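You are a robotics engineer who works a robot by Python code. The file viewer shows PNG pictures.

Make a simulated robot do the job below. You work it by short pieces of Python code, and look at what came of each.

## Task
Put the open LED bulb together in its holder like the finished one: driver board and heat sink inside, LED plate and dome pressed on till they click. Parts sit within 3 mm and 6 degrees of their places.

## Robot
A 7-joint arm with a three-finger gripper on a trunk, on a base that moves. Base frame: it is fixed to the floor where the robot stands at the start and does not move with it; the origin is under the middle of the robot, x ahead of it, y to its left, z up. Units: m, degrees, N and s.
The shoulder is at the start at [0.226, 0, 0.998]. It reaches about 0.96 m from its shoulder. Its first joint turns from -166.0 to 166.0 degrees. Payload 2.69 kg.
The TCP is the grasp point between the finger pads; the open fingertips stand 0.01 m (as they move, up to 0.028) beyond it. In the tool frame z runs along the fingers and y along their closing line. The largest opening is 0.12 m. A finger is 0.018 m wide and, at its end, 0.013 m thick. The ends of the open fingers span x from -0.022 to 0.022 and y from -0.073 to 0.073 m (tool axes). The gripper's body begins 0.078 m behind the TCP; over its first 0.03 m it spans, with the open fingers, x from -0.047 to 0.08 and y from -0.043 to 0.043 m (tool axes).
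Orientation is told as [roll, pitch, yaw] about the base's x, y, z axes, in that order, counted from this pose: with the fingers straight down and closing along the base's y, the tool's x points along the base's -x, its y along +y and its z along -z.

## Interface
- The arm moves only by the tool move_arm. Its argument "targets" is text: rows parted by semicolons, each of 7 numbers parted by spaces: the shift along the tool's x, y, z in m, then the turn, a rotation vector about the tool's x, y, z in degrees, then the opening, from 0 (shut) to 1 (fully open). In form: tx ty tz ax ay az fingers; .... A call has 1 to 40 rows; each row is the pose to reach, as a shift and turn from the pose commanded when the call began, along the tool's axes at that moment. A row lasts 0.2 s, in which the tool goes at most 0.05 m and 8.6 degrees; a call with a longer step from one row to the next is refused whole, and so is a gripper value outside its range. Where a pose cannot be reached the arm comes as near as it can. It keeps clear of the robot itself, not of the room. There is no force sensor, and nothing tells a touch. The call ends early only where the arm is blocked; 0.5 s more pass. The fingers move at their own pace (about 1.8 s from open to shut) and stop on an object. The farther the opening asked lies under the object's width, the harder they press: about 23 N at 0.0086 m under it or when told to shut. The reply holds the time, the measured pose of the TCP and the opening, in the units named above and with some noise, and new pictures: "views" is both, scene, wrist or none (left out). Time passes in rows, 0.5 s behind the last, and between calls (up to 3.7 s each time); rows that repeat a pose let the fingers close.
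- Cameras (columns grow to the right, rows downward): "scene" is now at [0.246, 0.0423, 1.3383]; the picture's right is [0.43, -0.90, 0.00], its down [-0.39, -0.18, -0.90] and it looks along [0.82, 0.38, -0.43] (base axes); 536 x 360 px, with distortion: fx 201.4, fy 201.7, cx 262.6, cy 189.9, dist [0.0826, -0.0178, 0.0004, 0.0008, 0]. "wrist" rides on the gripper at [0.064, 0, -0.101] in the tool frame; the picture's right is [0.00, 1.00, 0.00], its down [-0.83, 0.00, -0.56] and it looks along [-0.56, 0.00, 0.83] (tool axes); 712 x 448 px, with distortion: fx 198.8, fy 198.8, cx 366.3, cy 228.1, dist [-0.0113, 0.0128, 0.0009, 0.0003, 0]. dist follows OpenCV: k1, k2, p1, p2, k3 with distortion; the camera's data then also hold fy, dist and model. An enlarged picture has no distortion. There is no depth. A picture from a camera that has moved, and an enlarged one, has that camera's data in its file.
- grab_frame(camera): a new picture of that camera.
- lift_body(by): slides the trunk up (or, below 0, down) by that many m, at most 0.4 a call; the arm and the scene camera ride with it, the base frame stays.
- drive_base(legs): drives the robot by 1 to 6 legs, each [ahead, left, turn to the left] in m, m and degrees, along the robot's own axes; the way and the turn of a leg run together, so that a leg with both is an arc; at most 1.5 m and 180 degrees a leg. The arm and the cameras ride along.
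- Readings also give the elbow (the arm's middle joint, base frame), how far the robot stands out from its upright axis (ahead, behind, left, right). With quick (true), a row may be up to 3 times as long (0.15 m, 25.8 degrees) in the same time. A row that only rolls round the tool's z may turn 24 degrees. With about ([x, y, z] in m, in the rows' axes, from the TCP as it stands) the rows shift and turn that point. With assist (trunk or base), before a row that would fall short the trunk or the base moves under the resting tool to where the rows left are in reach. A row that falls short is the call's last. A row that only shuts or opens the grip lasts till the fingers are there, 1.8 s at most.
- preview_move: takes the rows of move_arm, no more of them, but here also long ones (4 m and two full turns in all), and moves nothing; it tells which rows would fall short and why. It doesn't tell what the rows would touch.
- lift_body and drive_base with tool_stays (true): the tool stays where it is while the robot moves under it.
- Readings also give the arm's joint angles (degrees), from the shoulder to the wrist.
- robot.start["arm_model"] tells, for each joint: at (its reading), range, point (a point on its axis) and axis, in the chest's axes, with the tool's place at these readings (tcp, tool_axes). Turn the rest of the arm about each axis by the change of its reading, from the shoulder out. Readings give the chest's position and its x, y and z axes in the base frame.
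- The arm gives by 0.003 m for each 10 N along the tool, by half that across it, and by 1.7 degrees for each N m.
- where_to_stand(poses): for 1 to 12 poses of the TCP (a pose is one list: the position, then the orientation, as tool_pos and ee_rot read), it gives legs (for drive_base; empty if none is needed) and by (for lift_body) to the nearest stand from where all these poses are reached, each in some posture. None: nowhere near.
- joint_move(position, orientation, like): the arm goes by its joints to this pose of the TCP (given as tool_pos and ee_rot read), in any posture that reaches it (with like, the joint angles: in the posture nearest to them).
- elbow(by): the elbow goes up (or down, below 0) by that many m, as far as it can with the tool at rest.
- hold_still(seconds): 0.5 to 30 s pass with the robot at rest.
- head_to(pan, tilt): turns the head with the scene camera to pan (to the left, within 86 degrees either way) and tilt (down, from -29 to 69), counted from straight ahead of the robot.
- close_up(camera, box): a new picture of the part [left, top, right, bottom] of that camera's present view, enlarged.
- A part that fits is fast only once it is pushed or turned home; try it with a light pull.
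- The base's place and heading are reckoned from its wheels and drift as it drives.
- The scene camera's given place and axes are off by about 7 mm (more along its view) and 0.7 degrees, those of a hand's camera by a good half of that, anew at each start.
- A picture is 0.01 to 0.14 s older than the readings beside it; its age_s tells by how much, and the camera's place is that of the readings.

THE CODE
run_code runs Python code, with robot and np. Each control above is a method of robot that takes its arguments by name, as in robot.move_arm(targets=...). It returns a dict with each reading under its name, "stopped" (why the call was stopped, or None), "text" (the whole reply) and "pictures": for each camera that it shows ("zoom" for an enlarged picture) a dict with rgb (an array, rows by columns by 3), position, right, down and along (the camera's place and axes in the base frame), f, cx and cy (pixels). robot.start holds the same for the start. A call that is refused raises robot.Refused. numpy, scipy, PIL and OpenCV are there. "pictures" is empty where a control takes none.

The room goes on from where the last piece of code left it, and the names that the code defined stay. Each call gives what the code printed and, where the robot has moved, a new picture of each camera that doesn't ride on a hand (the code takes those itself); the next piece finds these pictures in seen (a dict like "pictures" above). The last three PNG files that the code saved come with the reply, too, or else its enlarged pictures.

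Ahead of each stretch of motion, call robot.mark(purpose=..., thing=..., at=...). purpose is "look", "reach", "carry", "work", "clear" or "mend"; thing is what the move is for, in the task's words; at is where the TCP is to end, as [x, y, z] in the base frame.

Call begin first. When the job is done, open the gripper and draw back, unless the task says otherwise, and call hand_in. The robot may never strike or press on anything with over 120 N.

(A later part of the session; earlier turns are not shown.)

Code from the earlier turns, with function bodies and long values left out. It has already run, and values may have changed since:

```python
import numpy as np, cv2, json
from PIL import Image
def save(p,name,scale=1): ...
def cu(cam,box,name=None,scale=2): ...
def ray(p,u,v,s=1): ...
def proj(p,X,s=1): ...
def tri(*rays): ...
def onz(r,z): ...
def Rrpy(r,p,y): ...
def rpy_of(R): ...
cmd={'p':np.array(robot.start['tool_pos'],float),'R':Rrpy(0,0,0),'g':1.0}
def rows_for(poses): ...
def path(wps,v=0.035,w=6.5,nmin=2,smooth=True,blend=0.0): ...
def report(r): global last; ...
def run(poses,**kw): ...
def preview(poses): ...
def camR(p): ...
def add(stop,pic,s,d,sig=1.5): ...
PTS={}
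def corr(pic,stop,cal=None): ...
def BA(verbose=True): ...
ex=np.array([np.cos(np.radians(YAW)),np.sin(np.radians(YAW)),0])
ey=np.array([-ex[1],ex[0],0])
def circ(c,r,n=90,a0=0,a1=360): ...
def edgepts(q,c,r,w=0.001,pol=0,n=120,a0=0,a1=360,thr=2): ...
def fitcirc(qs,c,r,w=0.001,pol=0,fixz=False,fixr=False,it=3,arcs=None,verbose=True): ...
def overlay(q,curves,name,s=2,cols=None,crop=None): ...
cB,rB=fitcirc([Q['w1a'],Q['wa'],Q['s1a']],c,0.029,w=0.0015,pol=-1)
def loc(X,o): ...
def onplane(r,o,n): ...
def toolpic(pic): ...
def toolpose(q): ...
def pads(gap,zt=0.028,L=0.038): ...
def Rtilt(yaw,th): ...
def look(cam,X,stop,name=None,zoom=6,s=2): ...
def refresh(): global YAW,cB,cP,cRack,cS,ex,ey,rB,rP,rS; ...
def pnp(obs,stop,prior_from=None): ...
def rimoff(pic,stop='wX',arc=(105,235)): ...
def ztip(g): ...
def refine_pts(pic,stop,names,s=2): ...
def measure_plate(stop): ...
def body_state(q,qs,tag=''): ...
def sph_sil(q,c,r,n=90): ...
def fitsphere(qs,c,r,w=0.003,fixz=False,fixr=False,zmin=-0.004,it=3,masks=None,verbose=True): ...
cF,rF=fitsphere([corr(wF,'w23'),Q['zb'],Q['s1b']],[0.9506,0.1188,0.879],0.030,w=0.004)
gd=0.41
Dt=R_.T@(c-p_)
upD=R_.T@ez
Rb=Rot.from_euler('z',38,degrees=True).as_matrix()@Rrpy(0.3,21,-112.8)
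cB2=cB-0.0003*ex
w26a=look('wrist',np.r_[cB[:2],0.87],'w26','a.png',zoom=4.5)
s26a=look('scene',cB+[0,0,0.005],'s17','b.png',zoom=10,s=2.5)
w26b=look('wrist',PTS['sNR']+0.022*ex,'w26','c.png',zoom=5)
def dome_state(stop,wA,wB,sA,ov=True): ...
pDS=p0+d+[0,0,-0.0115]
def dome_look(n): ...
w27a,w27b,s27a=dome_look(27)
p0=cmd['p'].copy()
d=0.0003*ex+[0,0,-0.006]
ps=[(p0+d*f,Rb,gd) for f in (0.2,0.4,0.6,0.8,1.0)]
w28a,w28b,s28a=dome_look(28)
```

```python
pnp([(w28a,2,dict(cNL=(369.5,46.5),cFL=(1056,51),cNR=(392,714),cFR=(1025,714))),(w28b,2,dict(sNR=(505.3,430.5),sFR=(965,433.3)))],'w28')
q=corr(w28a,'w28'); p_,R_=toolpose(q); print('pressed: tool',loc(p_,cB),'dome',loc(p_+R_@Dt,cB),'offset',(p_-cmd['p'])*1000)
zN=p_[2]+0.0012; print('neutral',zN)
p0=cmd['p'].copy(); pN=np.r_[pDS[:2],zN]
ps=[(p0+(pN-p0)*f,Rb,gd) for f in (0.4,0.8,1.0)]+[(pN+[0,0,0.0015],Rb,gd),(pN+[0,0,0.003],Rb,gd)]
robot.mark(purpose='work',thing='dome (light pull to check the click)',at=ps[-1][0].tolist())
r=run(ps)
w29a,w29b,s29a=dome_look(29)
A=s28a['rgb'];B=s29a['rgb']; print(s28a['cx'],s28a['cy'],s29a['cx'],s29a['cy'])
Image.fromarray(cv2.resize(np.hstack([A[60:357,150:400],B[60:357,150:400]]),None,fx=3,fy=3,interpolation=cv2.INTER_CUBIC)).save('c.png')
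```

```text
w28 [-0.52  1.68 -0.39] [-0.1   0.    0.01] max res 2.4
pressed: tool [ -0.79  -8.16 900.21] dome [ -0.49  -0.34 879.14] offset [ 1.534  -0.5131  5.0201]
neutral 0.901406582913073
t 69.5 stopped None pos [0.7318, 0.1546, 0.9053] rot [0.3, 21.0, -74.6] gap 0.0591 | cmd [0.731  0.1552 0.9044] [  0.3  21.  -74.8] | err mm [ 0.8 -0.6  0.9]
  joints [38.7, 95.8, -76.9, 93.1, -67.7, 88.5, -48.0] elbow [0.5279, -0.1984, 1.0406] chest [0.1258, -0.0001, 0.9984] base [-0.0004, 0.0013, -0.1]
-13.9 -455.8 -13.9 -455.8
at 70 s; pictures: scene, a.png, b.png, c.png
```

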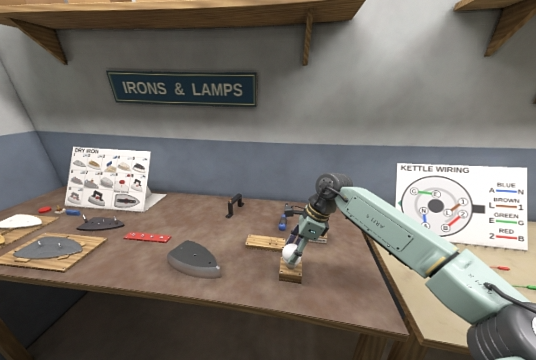

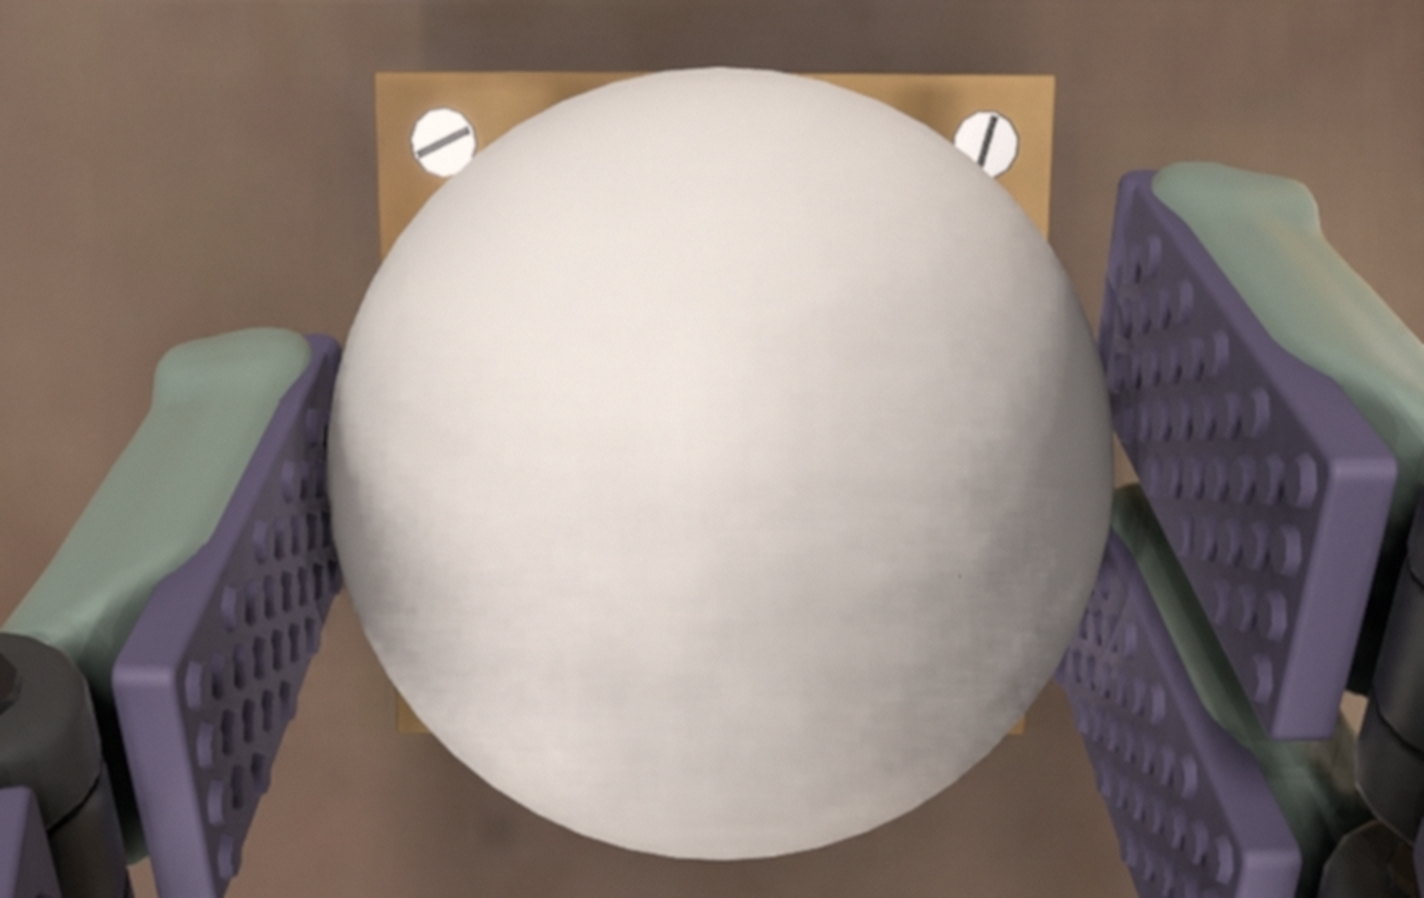

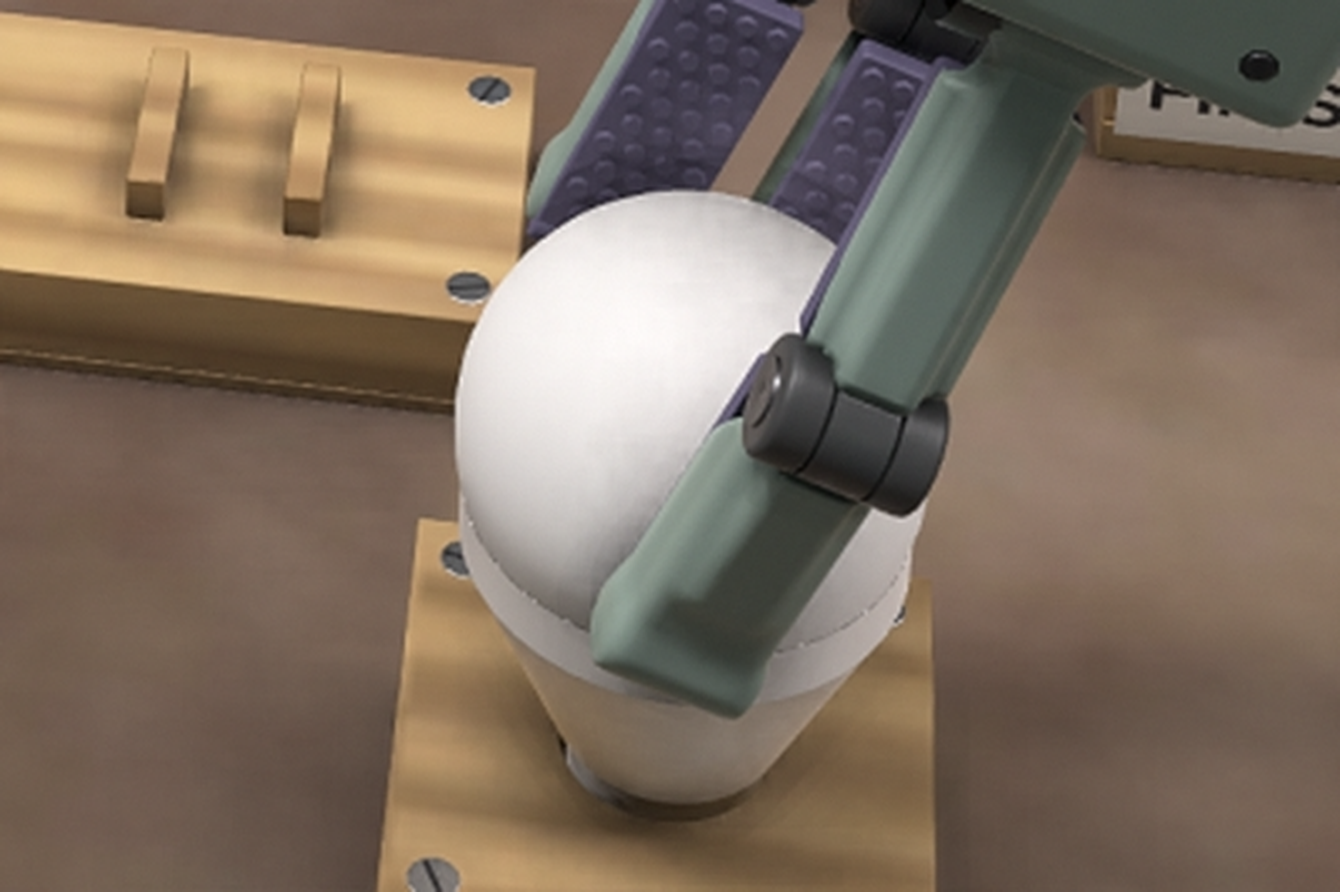

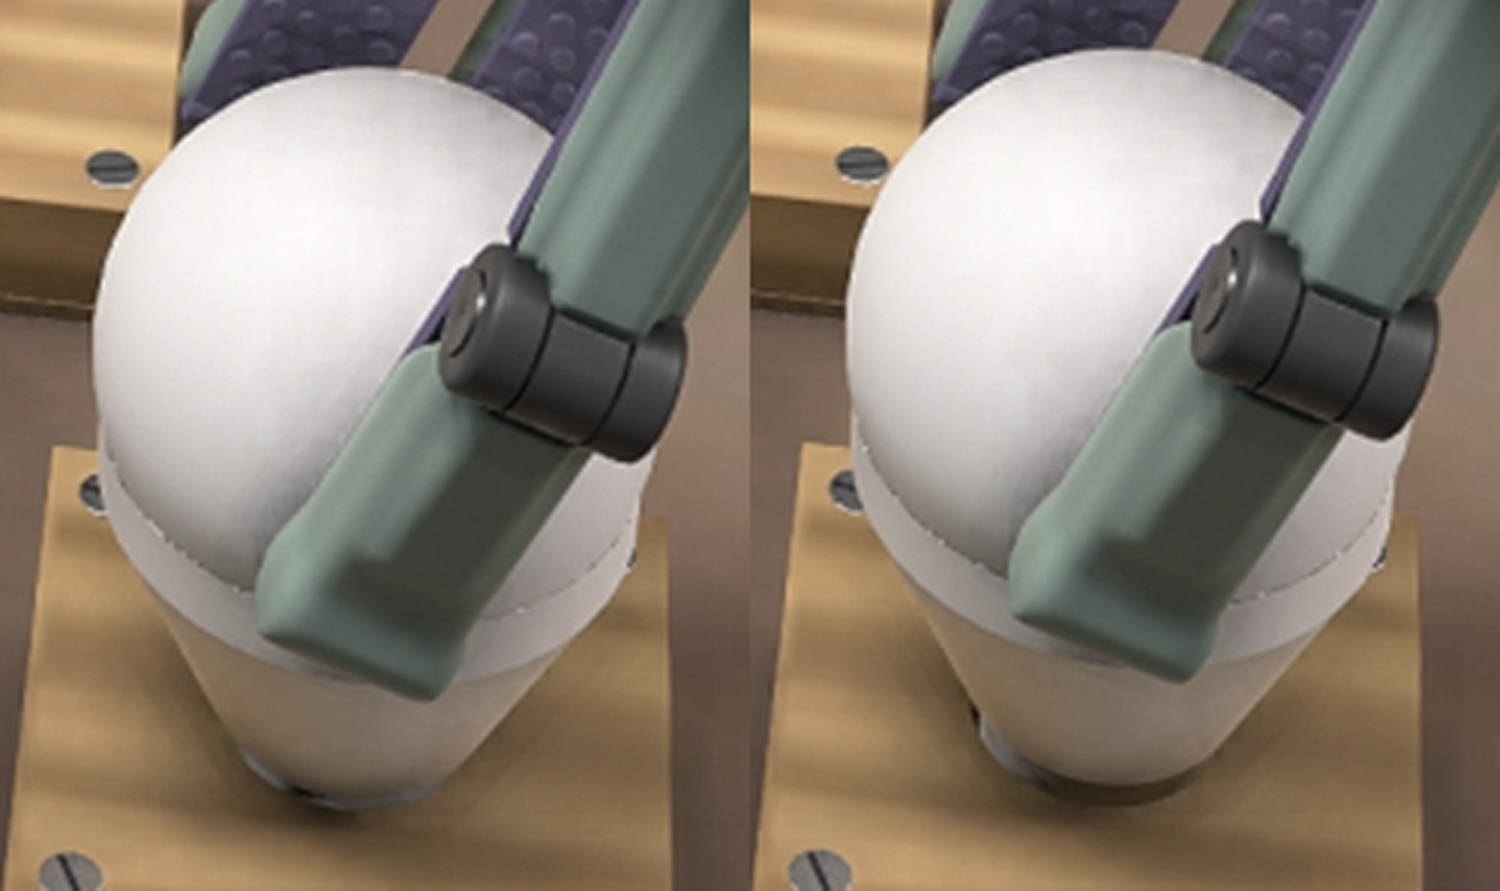

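```python
p1=pN+0.0003*ey+[0,0,-0.0003]
end=p1-0.10*Rb[:,2]+[-0.02,0,0.02]
ps=[(p1+[0,0,0.0015],Rb,gd),(p1,Rb,gd),(p1,Rb,0.62)]
c_save=dict(cmd); cmd['p'],cmd['g']=p1,0.62
ps+=path([(p1-0.045*Rb[:,2],None,0.75),(end,None,0.85)],v=0.024,blend=0.015); cmd.update(c_save)
for p,R,g in ps: print((p-p1).round(3),round(g,2))
robot.mark(purpose='clear',thing='dome',at=end.tolist())
r=run(ps)
w30a=look('wrist',np.r_[cB[:2],0.86],'w30','a.png',zoom=6); s30a=look('scene',cB+[0,0,-0.005],'s17','b.png',zoom=9,s=2.5)
w30b=look('wrist',PTS['sNR']+0.022*ex,'w30',None,zoom=5)
s30w=cu('scene',[0,150,380,330],'c.png',2.5)
```

```text
[0.    0.    0.001] 0.41
[0. 0. 0.] 0.41
[0. 0. 0.] 0.62
[ 0.001 -0.003  0.007] 0.64
[ 0.002 -0.01   0.026] 0.7
[ 0.002 -0.017  0.046] 0.76
[-0.001 -0.022  0.067] 0.78
[-0.006 -0.028  0.087] 0.81
[-0.01  -0.033  0.106] 0.84
[-0.011 -0.035  0.113] 0.85
t 72.7 stopped None pos [0.7195, 0.1207, 1.0158] rot [0.1, 21.0, -74.8] gap 0.1016 | cmd [0.7198 0.1208 1.0145] [  0.3  21.  -74.8] | err mm [-0.3 -0.1  1.3]
  joints [40.6, 103.6, -68.5, 87.5, -59.6, 98.1, -48.8] elbow [0.5092, -0.199, 1.0944] chest [0.1258, -0.0001, 0.9984] base [-0.0004, 0.0013, -0.1]
at 73 s; pictures: scene, a.png, b.png, c.png
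```

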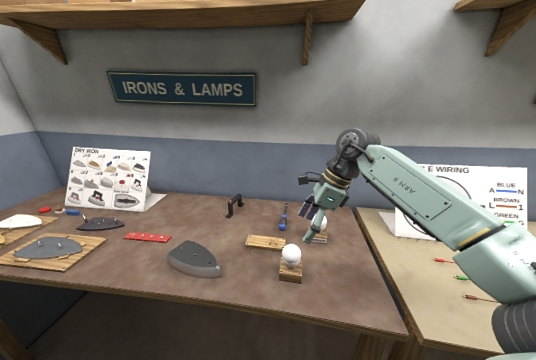

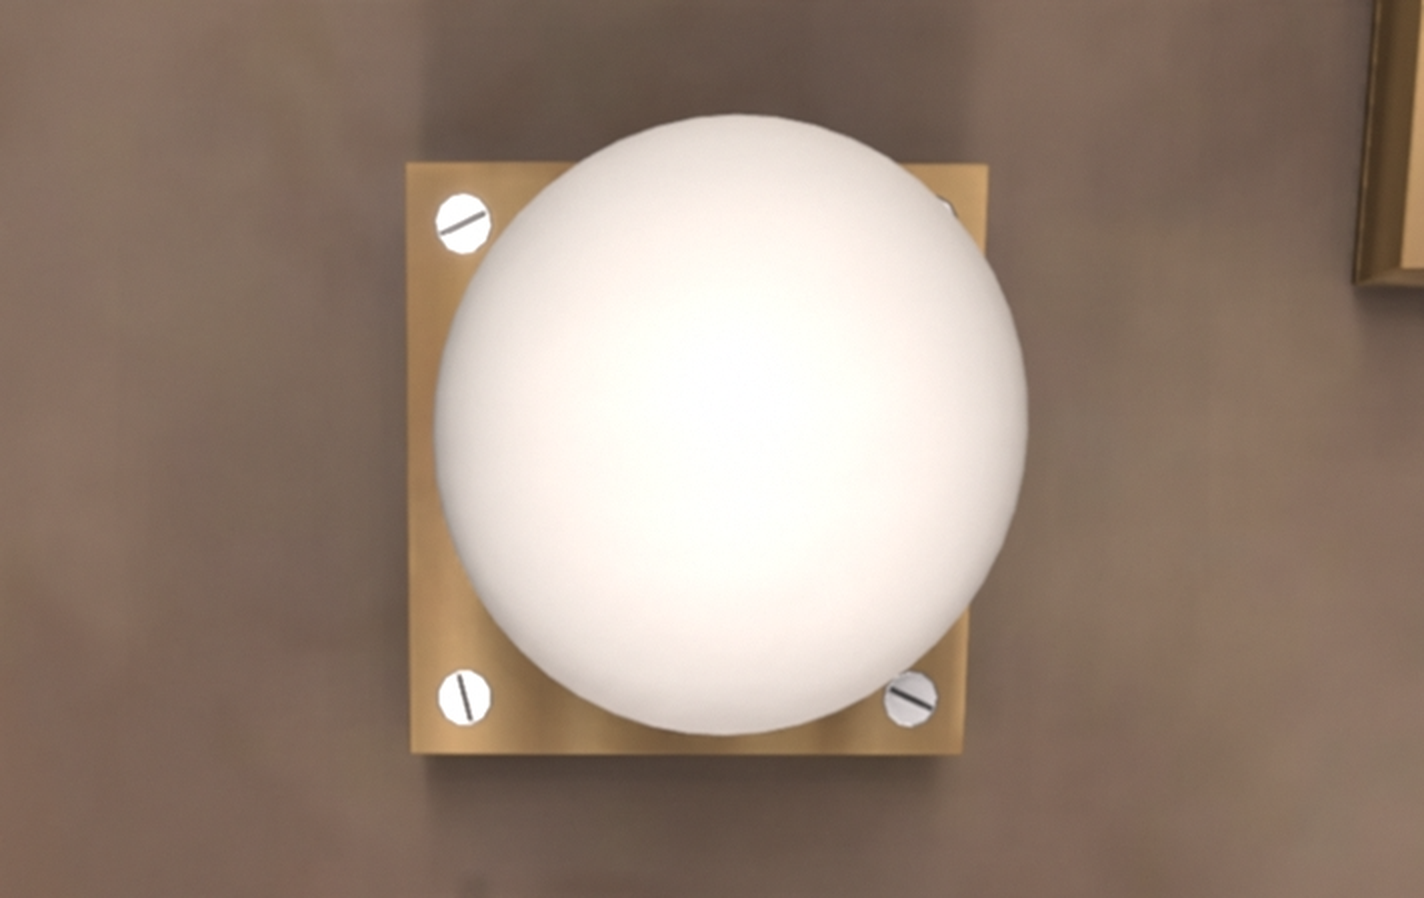

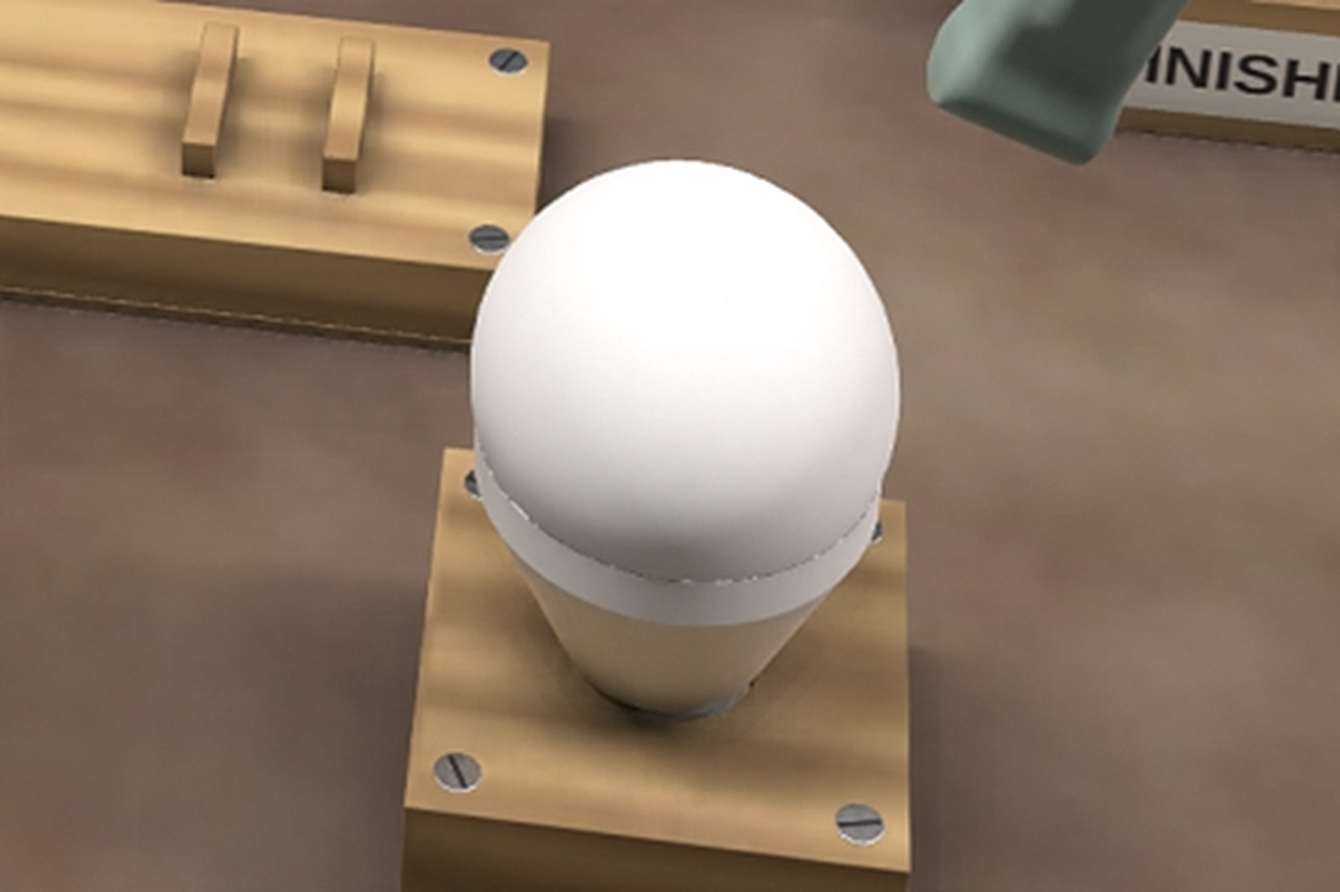

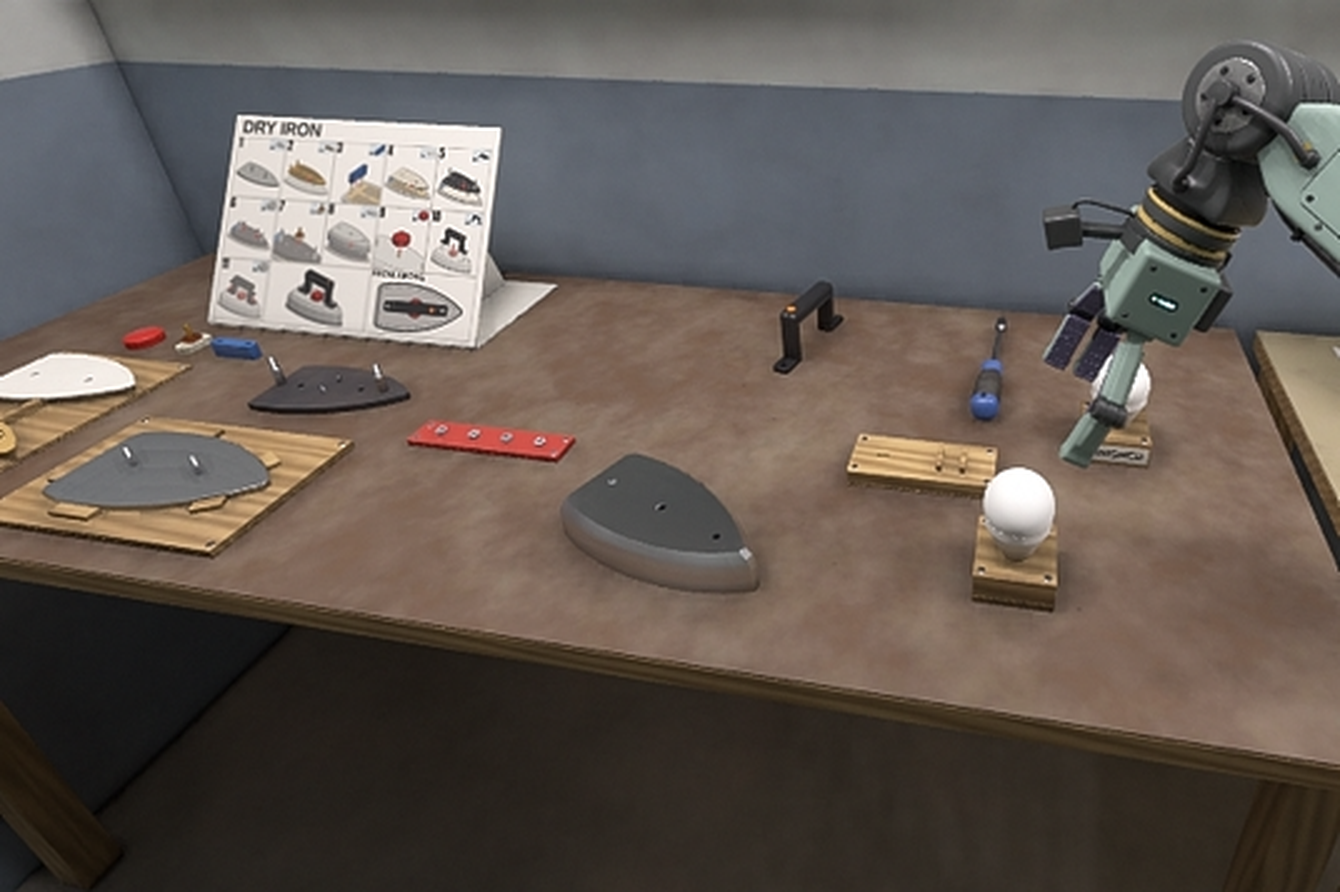

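```python
pnp([(w30a,2,dict(cNL=(405,163),cFL=(989,165),cNR=(411,753),cFR=(963,754),hNL=(463,223),hNR=(464,697)))],'w30')
pnp([(s30a,2.5,dict(sFR=(508,61),sNR=(489,239),hNL=(457,772),hNR=(860,823),cFL=(444,448),cFR=(905,502)))],'s30')
c,rr=fitsphere([corr(w30a,'w30'),corr(s30a,'s30')],cB+[0,0,0.009],0.030,w=0.002)
print('dome centre rel. holder axis (mm)',loc(c,cB),' finished bulb z',cF[2]*1000)
```

```text
w30 [ 0.37  0.62 -0.22] [-0.06  0.02  0.08] max res 0.89
s30 [-0.05  0.04  0.07] [0.01 0.   0.01] max res 1.03
sphere [0.7309 0.1633 0.8801] 29.84 [90, 52] 0.063
dome centre rel. holder axis (mm) [ -0.42   0.51 880.06]  finished bulb z 879.6950976386482
at 73 s; pictures: none, as the robot has not moved
```

Request:
hand_in()

```text
Handed in.
```

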